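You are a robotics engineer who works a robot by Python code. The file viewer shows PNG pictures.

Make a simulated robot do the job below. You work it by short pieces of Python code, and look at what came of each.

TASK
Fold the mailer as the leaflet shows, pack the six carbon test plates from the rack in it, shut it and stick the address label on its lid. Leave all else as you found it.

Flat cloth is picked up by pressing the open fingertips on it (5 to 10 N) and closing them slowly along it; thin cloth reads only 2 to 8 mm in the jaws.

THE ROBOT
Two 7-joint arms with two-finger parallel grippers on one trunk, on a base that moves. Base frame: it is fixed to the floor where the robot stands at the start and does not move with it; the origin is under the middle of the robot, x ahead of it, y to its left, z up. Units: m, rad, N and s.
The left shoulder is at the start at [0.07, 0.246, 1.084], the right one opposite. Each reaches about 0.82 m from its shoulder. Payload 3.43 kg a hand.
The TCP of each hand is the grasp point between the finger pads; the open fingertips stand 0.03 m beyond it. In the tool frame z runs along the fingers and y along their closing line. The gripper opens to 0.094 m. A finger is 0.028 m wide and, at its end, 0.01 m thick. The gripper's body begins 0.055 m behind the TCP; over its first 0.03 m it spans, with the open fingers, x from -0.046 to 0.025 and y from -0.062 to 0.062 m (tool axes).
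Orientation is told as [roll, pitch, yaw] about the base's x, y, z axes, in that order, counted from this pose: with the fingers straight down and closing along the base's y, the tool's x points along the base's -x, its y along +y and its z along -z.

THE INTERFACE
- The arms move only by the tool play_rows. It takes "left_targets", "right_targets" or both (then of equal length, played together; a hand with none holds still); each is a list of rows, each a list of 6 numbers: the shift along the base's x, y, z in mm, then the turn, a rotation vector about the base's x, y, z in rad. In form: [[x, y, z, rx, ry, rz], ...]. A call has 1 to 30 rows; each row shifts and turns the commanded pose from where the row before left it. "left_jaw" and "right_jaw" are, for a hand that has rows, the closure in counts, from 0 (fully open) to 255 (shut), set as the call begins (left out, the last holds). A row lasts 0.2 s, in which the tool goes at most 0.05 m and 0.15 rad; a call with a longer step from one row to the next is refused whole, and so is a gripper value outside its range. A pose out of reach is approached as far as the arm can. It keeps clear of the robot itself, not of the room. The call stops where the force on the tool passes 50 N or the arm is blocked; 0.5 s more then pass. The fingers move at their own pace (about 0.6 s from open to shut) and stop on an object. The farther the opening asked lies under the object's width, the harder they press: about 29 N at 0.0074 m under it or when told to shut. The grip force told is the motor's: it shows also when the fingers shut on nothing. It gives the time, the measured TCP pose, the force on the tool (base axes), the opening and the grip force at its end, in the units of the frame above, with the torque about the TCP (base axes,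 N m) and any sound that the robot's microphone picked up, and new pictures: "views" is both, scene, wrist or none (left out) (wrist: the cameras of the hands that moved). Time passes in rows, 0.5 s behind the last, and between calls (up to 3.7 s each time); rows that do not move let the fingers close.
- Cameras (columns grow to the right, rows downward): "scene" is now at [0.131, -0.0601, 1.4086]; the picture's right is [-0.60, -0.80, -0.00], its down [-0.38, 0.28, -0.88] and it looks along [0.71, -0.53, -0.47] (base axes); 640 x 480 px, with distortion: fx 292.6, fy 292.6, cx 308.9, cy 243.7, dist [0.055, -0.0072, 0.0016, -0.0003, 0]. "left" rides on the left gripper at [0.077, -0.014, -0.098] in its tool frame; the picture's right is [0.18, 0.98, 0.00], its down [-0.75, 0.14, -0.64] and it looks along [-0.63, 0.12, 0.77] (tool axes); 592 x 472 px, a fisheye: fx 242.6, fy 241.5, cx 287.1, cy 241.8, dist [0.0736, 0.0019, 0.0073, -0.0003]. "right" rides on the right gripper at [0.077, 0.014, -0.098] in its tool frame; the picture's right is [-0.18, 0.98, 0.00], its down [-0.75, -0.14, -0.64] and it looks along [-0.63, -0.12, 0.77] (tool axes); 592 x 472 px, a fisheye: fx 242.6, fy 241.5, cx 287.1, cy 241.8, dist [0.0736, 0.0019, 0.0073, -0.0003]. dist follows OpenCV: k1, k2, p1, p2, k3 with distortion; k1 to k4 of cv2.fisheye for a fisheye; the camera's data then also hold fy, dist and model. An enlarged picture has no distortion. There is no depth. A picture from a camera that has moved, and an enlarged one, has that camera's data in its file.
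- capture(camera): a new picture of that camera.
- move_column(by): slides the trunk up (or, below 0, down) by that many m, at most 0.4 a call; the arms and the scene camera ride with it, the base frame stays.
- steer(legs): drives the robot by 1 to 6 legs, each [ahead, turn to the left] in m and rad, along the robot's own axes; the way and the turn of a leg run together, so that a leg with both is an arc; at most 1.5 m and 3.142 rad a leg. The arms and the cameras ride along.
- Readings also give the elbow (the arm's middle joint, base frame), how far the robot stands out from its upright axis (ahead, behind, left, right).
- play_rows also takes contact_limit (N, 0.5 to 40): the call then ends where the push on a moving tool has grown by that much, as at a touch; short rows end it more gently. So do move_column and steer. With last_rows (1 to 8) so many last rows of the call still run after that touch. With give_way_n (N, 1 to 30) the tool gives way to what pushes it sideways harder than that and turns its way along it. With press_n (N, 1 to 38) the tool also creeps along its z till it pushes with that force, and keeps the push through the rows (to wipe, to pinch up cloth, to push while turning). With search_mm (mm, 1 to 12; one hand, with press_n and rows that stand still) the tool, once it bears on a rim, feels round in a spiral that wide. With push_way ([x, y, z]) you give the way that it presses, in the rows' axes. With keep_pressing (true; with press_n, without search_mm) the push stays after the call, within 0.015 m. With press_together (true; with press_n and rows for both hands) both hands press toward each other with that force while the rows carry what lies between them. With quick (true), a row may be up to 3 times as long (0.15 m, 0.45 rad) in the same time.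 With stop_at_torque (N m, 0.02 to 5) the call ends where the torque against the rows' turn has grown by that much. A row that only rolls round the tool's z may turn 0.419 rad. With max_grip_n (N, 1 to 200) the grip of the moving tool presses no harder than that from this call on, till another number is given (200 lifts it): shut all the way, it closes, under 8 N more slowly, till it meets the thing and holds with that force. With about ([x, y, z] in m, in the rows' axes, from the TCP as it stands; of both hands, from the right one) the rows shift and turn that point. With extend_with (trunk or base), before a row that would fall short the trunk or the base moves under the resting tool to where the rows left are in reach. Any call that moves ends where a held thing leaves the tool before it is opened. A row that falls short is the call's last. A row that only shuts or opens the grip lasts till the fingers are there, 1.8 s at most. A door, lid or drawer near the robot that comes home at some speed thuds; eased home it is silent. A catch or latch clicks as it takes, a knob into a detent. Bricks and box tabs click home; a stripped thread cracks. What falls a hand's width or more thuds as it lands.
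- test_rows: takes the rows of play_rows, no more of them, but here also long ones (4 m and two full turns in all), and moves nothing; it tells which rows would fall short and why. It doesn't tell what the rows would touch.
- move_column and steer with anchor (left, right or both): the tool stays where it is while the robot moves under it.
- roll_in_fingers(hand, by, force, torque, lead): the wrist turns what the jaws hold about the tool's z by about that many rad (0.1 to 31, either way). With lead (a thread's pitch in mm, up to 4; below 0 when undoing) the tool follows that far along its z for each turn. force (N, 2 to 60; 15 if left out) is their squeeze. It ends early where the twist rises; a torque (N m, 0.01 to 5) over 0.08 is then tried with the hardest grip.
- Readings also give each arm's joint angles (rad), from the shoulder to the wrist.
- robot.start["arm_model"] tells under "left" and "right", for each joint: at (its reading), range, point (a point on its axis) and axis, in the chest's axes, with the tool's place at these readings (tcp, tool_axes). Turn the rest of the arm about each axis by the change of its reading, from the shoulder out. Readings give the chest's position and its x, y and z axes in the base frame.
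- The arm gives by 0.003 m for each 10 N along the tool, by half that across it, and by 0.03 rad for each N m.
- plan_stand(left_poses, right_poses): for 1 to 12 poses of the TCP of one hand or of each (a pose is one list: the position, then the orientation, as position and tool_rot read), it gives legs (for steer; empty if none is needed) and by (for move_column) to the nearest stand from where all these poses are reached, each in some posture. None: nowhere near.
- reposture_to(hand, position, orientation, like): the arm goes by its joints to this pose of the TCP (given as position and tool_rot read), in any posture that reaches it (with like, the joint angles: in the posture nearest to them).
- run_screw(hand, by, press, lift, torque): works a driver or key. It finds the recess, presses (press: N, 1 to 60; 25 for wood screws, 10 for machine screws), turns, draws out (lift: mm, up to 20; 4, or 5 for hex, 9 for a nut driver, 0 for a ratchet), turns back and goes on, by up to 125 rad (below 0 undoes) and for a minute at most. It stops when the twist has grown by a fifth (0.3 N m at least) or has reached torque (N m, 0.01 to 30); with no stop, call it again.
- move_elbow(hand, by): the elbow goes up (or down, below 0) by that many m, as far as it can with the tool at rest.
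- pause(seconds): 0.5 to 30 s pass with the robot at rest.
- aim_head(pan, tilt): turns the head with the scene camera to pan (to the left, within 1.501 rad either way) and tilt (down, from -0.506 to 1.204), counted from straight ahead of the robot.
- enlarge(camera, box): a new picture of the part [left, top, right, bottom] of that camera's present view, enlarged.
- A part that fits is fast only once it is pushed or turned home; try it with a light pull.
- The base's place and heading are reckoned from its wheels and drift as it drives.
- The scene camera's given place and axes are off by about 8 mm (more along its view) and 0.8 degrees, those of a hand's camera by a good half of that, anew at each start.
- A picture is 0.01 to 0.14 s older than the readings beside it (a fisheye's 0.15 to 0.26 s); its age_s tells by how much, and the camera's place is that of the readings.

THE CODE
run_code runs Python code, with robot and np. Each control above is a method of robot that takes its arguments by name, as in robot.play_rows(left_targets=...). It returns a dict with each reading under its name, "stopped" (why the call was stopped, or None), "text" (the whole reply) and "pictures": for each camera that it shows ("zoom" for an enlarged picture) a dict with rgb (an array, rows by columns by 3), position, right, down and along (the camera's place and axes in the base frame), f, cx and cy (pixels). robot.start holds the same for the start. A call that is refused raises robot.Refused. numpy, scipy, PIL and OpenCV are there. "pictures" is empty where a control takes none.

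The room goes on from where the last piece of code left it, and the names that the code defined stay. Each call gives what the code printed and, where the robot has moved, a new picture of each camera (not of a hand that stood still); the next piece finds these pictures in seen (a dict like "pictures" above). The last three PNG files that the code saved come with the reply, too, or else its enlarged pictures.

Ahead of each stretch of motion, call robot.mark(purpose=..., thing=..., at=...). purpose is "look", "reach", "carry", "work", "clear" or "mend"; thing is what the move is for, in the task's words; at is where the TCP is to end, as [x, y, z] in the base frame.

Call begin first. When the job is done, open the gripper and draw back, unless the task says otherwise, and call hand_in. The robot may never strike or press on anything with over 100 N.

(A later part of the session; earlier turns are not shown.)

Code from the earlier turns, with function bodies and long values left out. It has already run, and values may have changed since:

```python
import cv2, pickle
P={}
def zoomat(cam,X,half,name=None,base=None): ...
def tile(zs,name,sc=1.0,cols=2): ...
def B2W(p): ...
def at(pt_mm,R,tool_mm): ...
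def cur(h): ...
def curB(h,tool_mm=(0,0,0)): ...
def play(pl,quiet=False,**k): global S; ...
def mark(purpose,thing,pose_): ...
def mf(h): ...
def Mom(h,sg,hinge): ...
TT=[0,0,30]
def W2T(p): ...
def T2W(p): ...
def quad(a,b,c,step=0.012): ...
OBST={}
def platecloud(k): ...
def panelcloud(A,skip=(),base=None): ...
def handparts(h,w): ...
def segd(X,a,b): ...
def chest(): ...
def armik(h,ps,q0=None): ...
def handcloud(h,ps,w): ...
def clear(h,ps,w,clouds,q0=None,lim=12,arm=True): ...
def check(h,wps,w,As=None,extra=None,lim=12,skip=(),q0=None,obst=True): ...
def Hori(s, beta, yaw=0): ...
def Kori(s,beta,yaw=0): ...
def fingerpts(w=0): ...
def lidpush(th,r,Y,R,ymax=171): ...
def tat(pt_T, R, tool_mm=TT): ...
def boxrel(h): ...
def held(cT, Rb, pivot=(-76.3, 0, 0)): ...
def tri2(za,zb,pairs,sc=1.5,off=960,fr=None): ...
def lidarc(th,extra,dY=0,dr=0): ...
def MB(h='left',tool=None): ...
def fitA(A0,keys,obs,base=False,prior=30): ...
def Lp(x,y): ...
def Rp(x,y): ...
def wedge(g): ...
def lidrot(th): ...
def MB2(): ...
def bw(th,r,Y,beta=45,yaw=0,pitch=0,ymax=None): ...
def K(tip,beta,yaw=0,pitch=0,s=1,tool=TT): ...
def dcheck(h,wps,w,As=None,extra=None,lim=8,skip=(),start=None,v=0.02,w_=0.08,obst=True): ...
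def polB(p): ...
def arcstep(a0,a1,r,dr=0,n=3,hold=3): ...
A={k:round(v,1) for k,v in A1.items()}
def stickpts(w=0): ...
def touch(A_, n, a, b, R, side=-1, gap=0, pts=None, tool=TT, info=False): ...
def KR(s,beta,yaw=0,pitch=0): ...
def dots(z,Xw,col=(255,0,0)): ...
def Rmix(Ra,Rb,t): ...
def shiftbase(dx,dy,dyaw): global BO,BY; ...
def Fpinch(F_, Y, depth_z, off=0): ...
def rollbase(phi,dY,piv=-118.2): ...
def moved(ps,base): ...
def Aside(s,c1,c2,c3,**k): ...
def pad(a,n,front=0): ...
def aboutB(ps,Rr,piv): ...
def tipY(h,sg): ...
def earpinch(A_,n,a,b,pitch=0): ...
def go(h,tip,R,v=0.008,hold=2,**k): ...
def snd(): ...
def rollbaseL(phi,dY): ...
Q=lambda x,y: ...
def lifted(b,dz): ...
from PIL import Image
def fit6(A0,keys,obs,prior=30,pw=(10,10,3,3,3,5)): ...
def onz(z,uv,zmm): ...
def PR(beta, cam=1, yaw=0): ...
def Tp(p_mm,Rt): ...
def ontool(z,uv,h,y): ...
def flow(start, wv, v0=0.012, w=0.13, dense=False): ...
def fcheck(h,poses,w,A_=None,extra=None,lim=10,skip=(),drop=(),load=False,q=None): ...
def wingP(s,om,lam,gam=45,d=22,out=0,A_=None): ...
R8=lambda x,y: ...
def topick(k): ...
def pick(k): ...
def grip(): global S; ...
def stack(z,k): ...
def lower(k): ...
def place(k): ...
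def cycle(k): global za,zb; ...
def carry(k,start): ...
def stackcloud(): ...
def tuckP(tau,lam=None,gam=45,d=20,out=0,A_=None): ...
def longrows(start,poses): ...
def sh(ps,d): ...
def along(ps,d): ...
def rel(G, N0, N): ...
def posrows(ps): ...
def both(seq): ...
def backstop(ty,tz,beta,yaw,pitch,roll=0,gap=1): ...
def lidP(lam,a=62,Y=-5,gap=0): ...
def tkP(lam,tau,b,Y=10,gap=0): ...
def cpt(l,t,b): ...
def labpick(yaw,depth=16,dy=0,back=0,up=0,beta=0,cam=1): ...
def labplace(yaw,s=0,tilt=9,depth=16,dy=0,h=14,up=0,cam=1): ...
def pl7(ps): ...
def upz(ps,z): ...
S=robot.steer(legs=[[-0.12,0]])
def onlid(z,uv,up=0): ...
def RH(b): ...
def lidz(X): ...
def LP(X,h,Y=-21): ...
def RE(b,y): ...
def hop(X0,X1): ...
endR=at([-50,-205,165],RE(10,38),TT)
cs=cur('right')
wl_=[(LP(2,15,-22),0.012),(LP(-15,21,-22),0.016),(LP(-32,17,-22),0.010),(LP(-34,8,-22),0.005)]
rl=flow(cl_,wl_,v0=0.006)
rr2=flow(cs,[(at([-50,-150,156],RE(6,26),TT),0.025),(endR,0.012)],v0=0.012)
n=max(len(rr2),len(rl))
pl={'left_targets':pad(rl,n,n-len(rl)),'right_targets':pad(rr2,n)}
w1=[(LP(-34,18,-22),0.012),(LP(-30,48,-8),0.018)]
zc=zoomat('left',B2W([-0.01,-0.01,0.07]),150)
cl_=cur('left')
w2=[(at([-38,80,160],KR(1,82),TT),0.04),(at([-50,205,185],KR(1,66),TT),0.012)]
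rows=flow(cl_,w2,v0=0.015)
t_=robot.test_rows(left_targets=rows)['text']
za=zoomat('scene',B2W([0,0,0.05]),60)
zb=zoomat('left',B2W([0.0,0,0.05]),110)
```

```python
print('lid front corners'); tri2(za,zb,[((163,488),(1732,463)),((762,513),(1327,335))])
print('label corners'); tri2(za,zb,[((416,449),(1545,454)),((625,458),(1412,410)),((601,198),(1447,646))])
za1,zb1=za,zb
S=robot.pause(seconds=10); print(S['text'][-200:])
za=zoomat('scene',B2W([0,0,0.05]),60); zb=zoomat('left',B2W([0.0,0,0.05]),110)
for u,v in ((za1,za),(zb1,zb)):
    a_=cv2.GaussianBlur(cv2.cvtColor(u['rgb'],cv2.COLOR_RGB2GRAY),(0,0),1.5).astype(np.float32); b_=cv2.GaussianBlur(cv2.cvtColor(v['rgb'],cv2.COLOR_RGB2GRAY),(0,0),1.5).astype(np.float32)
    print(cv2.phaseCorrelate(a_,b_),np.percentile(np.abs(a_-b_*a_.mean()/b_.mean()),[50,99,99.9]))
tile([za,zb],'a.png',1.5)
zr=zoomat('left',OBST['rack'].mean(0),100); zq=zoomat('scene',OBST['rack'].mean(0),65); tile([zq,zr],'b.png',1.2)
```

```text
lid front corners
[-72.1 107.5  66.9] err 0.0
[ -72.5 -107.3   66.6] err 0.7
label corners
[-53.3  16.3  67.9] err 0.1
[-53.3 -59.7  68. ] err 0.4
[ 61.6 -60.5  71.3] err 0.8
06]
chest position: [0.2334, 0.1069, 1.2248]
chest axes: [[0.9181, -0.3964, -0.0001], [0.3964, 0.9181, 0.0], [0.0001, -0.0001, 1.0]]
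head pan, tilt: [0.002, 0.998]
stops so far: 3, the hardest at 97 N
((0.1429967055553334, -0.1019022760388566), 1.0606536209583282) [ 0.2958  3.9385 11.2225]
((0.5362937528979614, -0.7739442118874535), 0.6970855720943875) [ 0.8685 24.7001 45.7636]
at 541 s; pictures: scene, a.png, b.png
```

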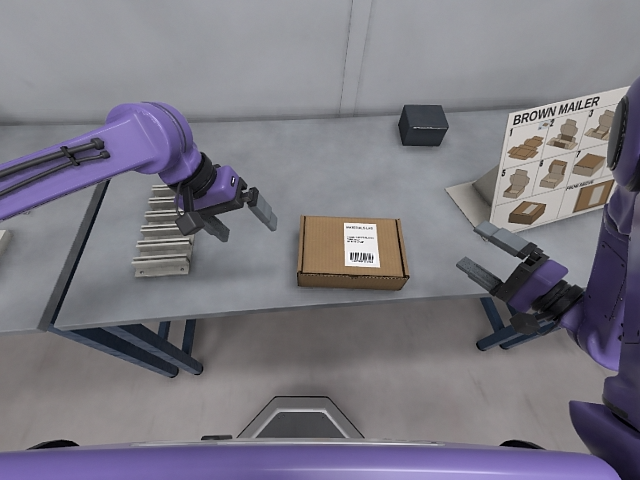

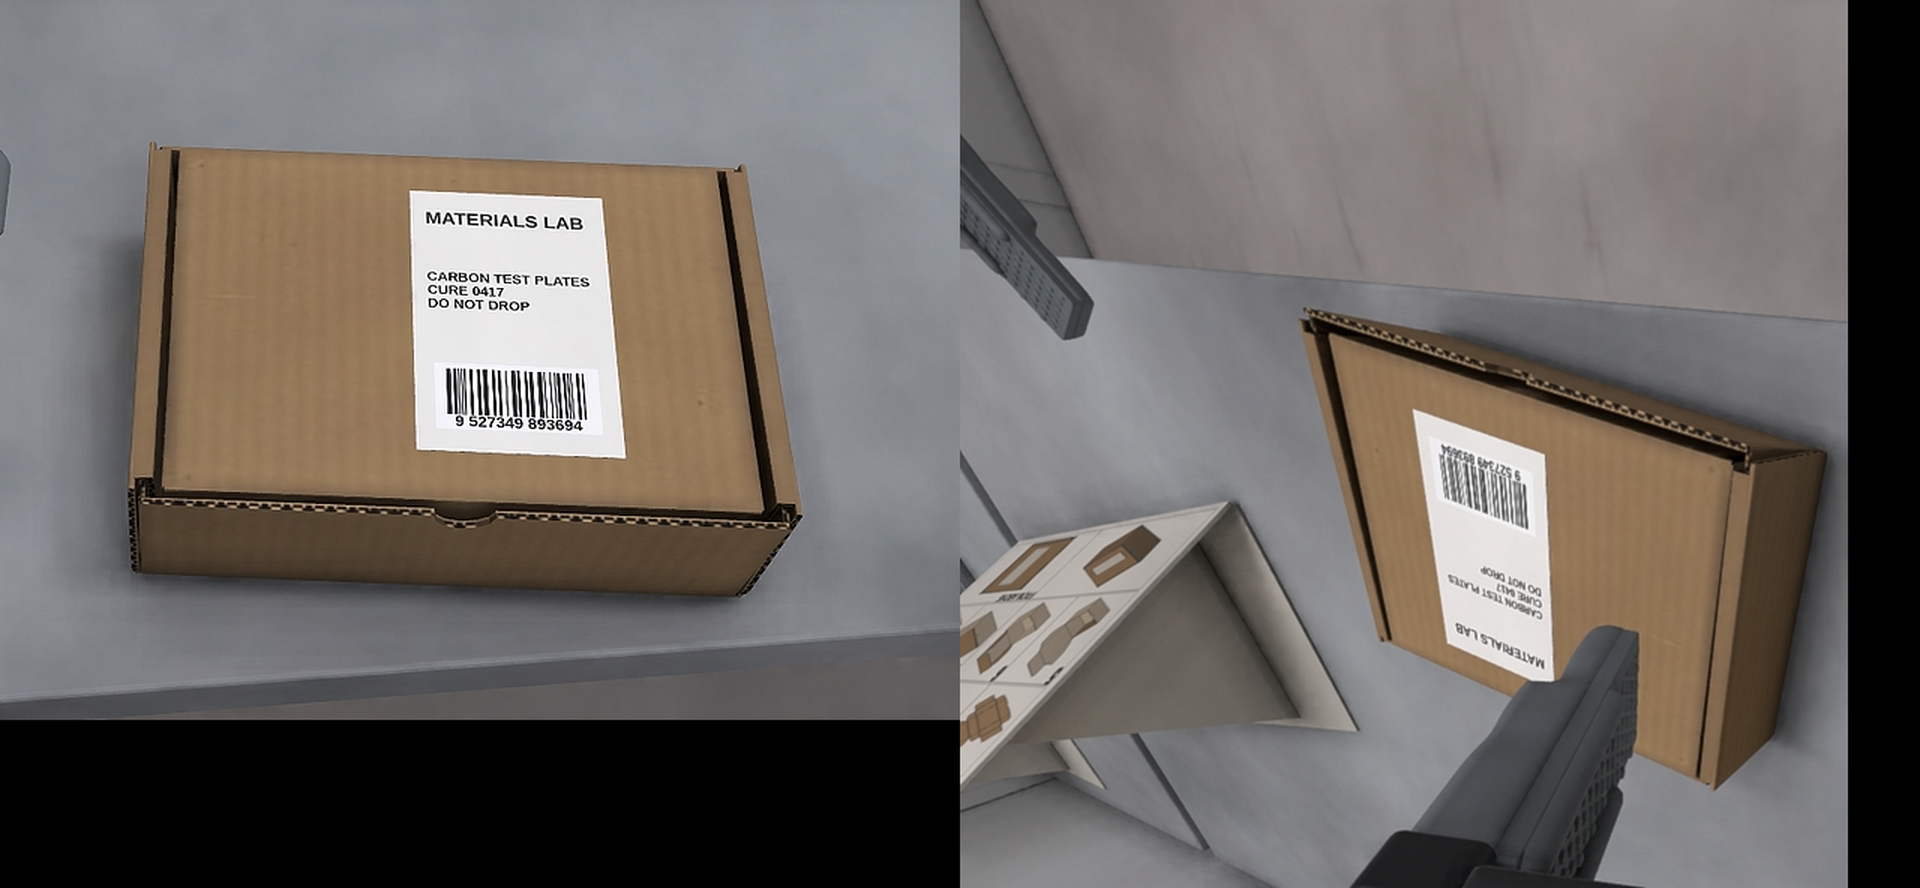

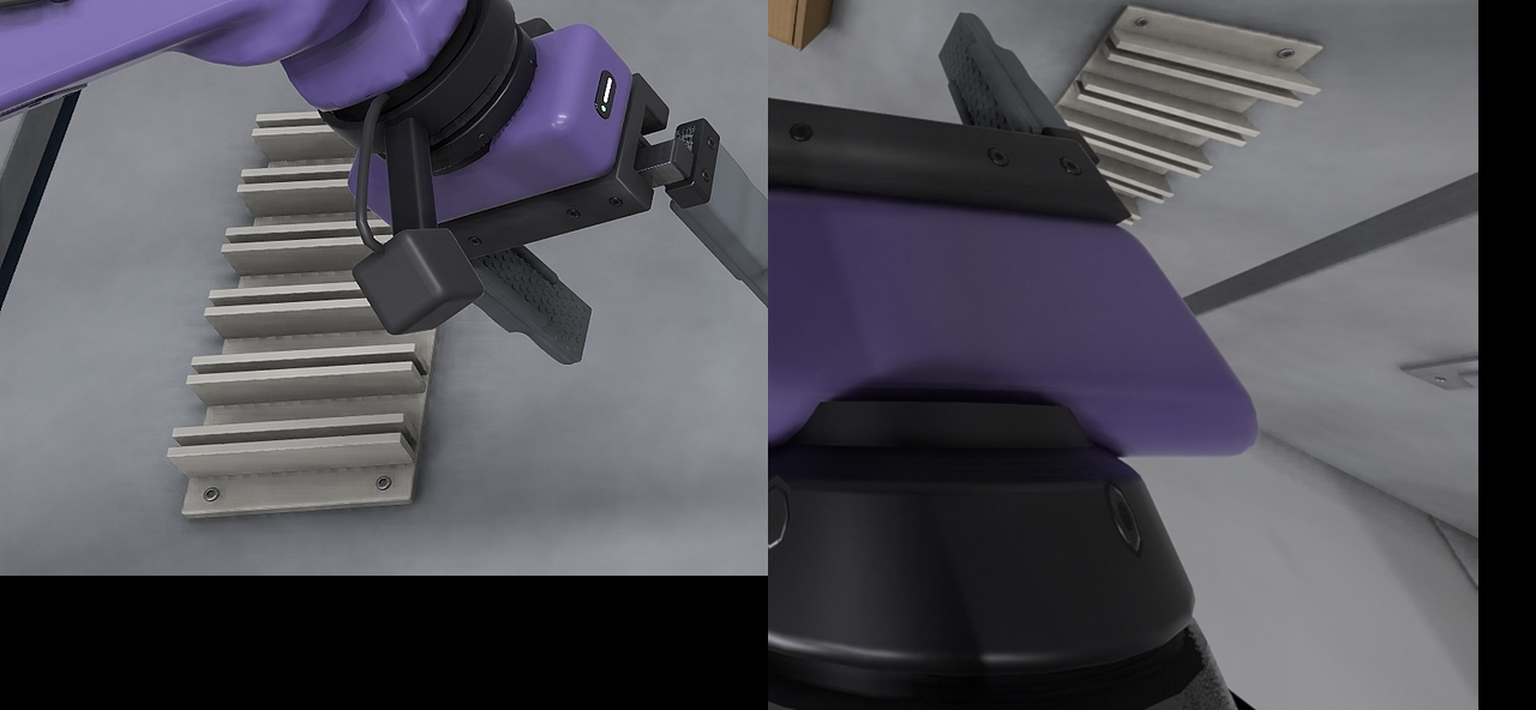

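Request:
hand_in()

```text
Handed in.
```

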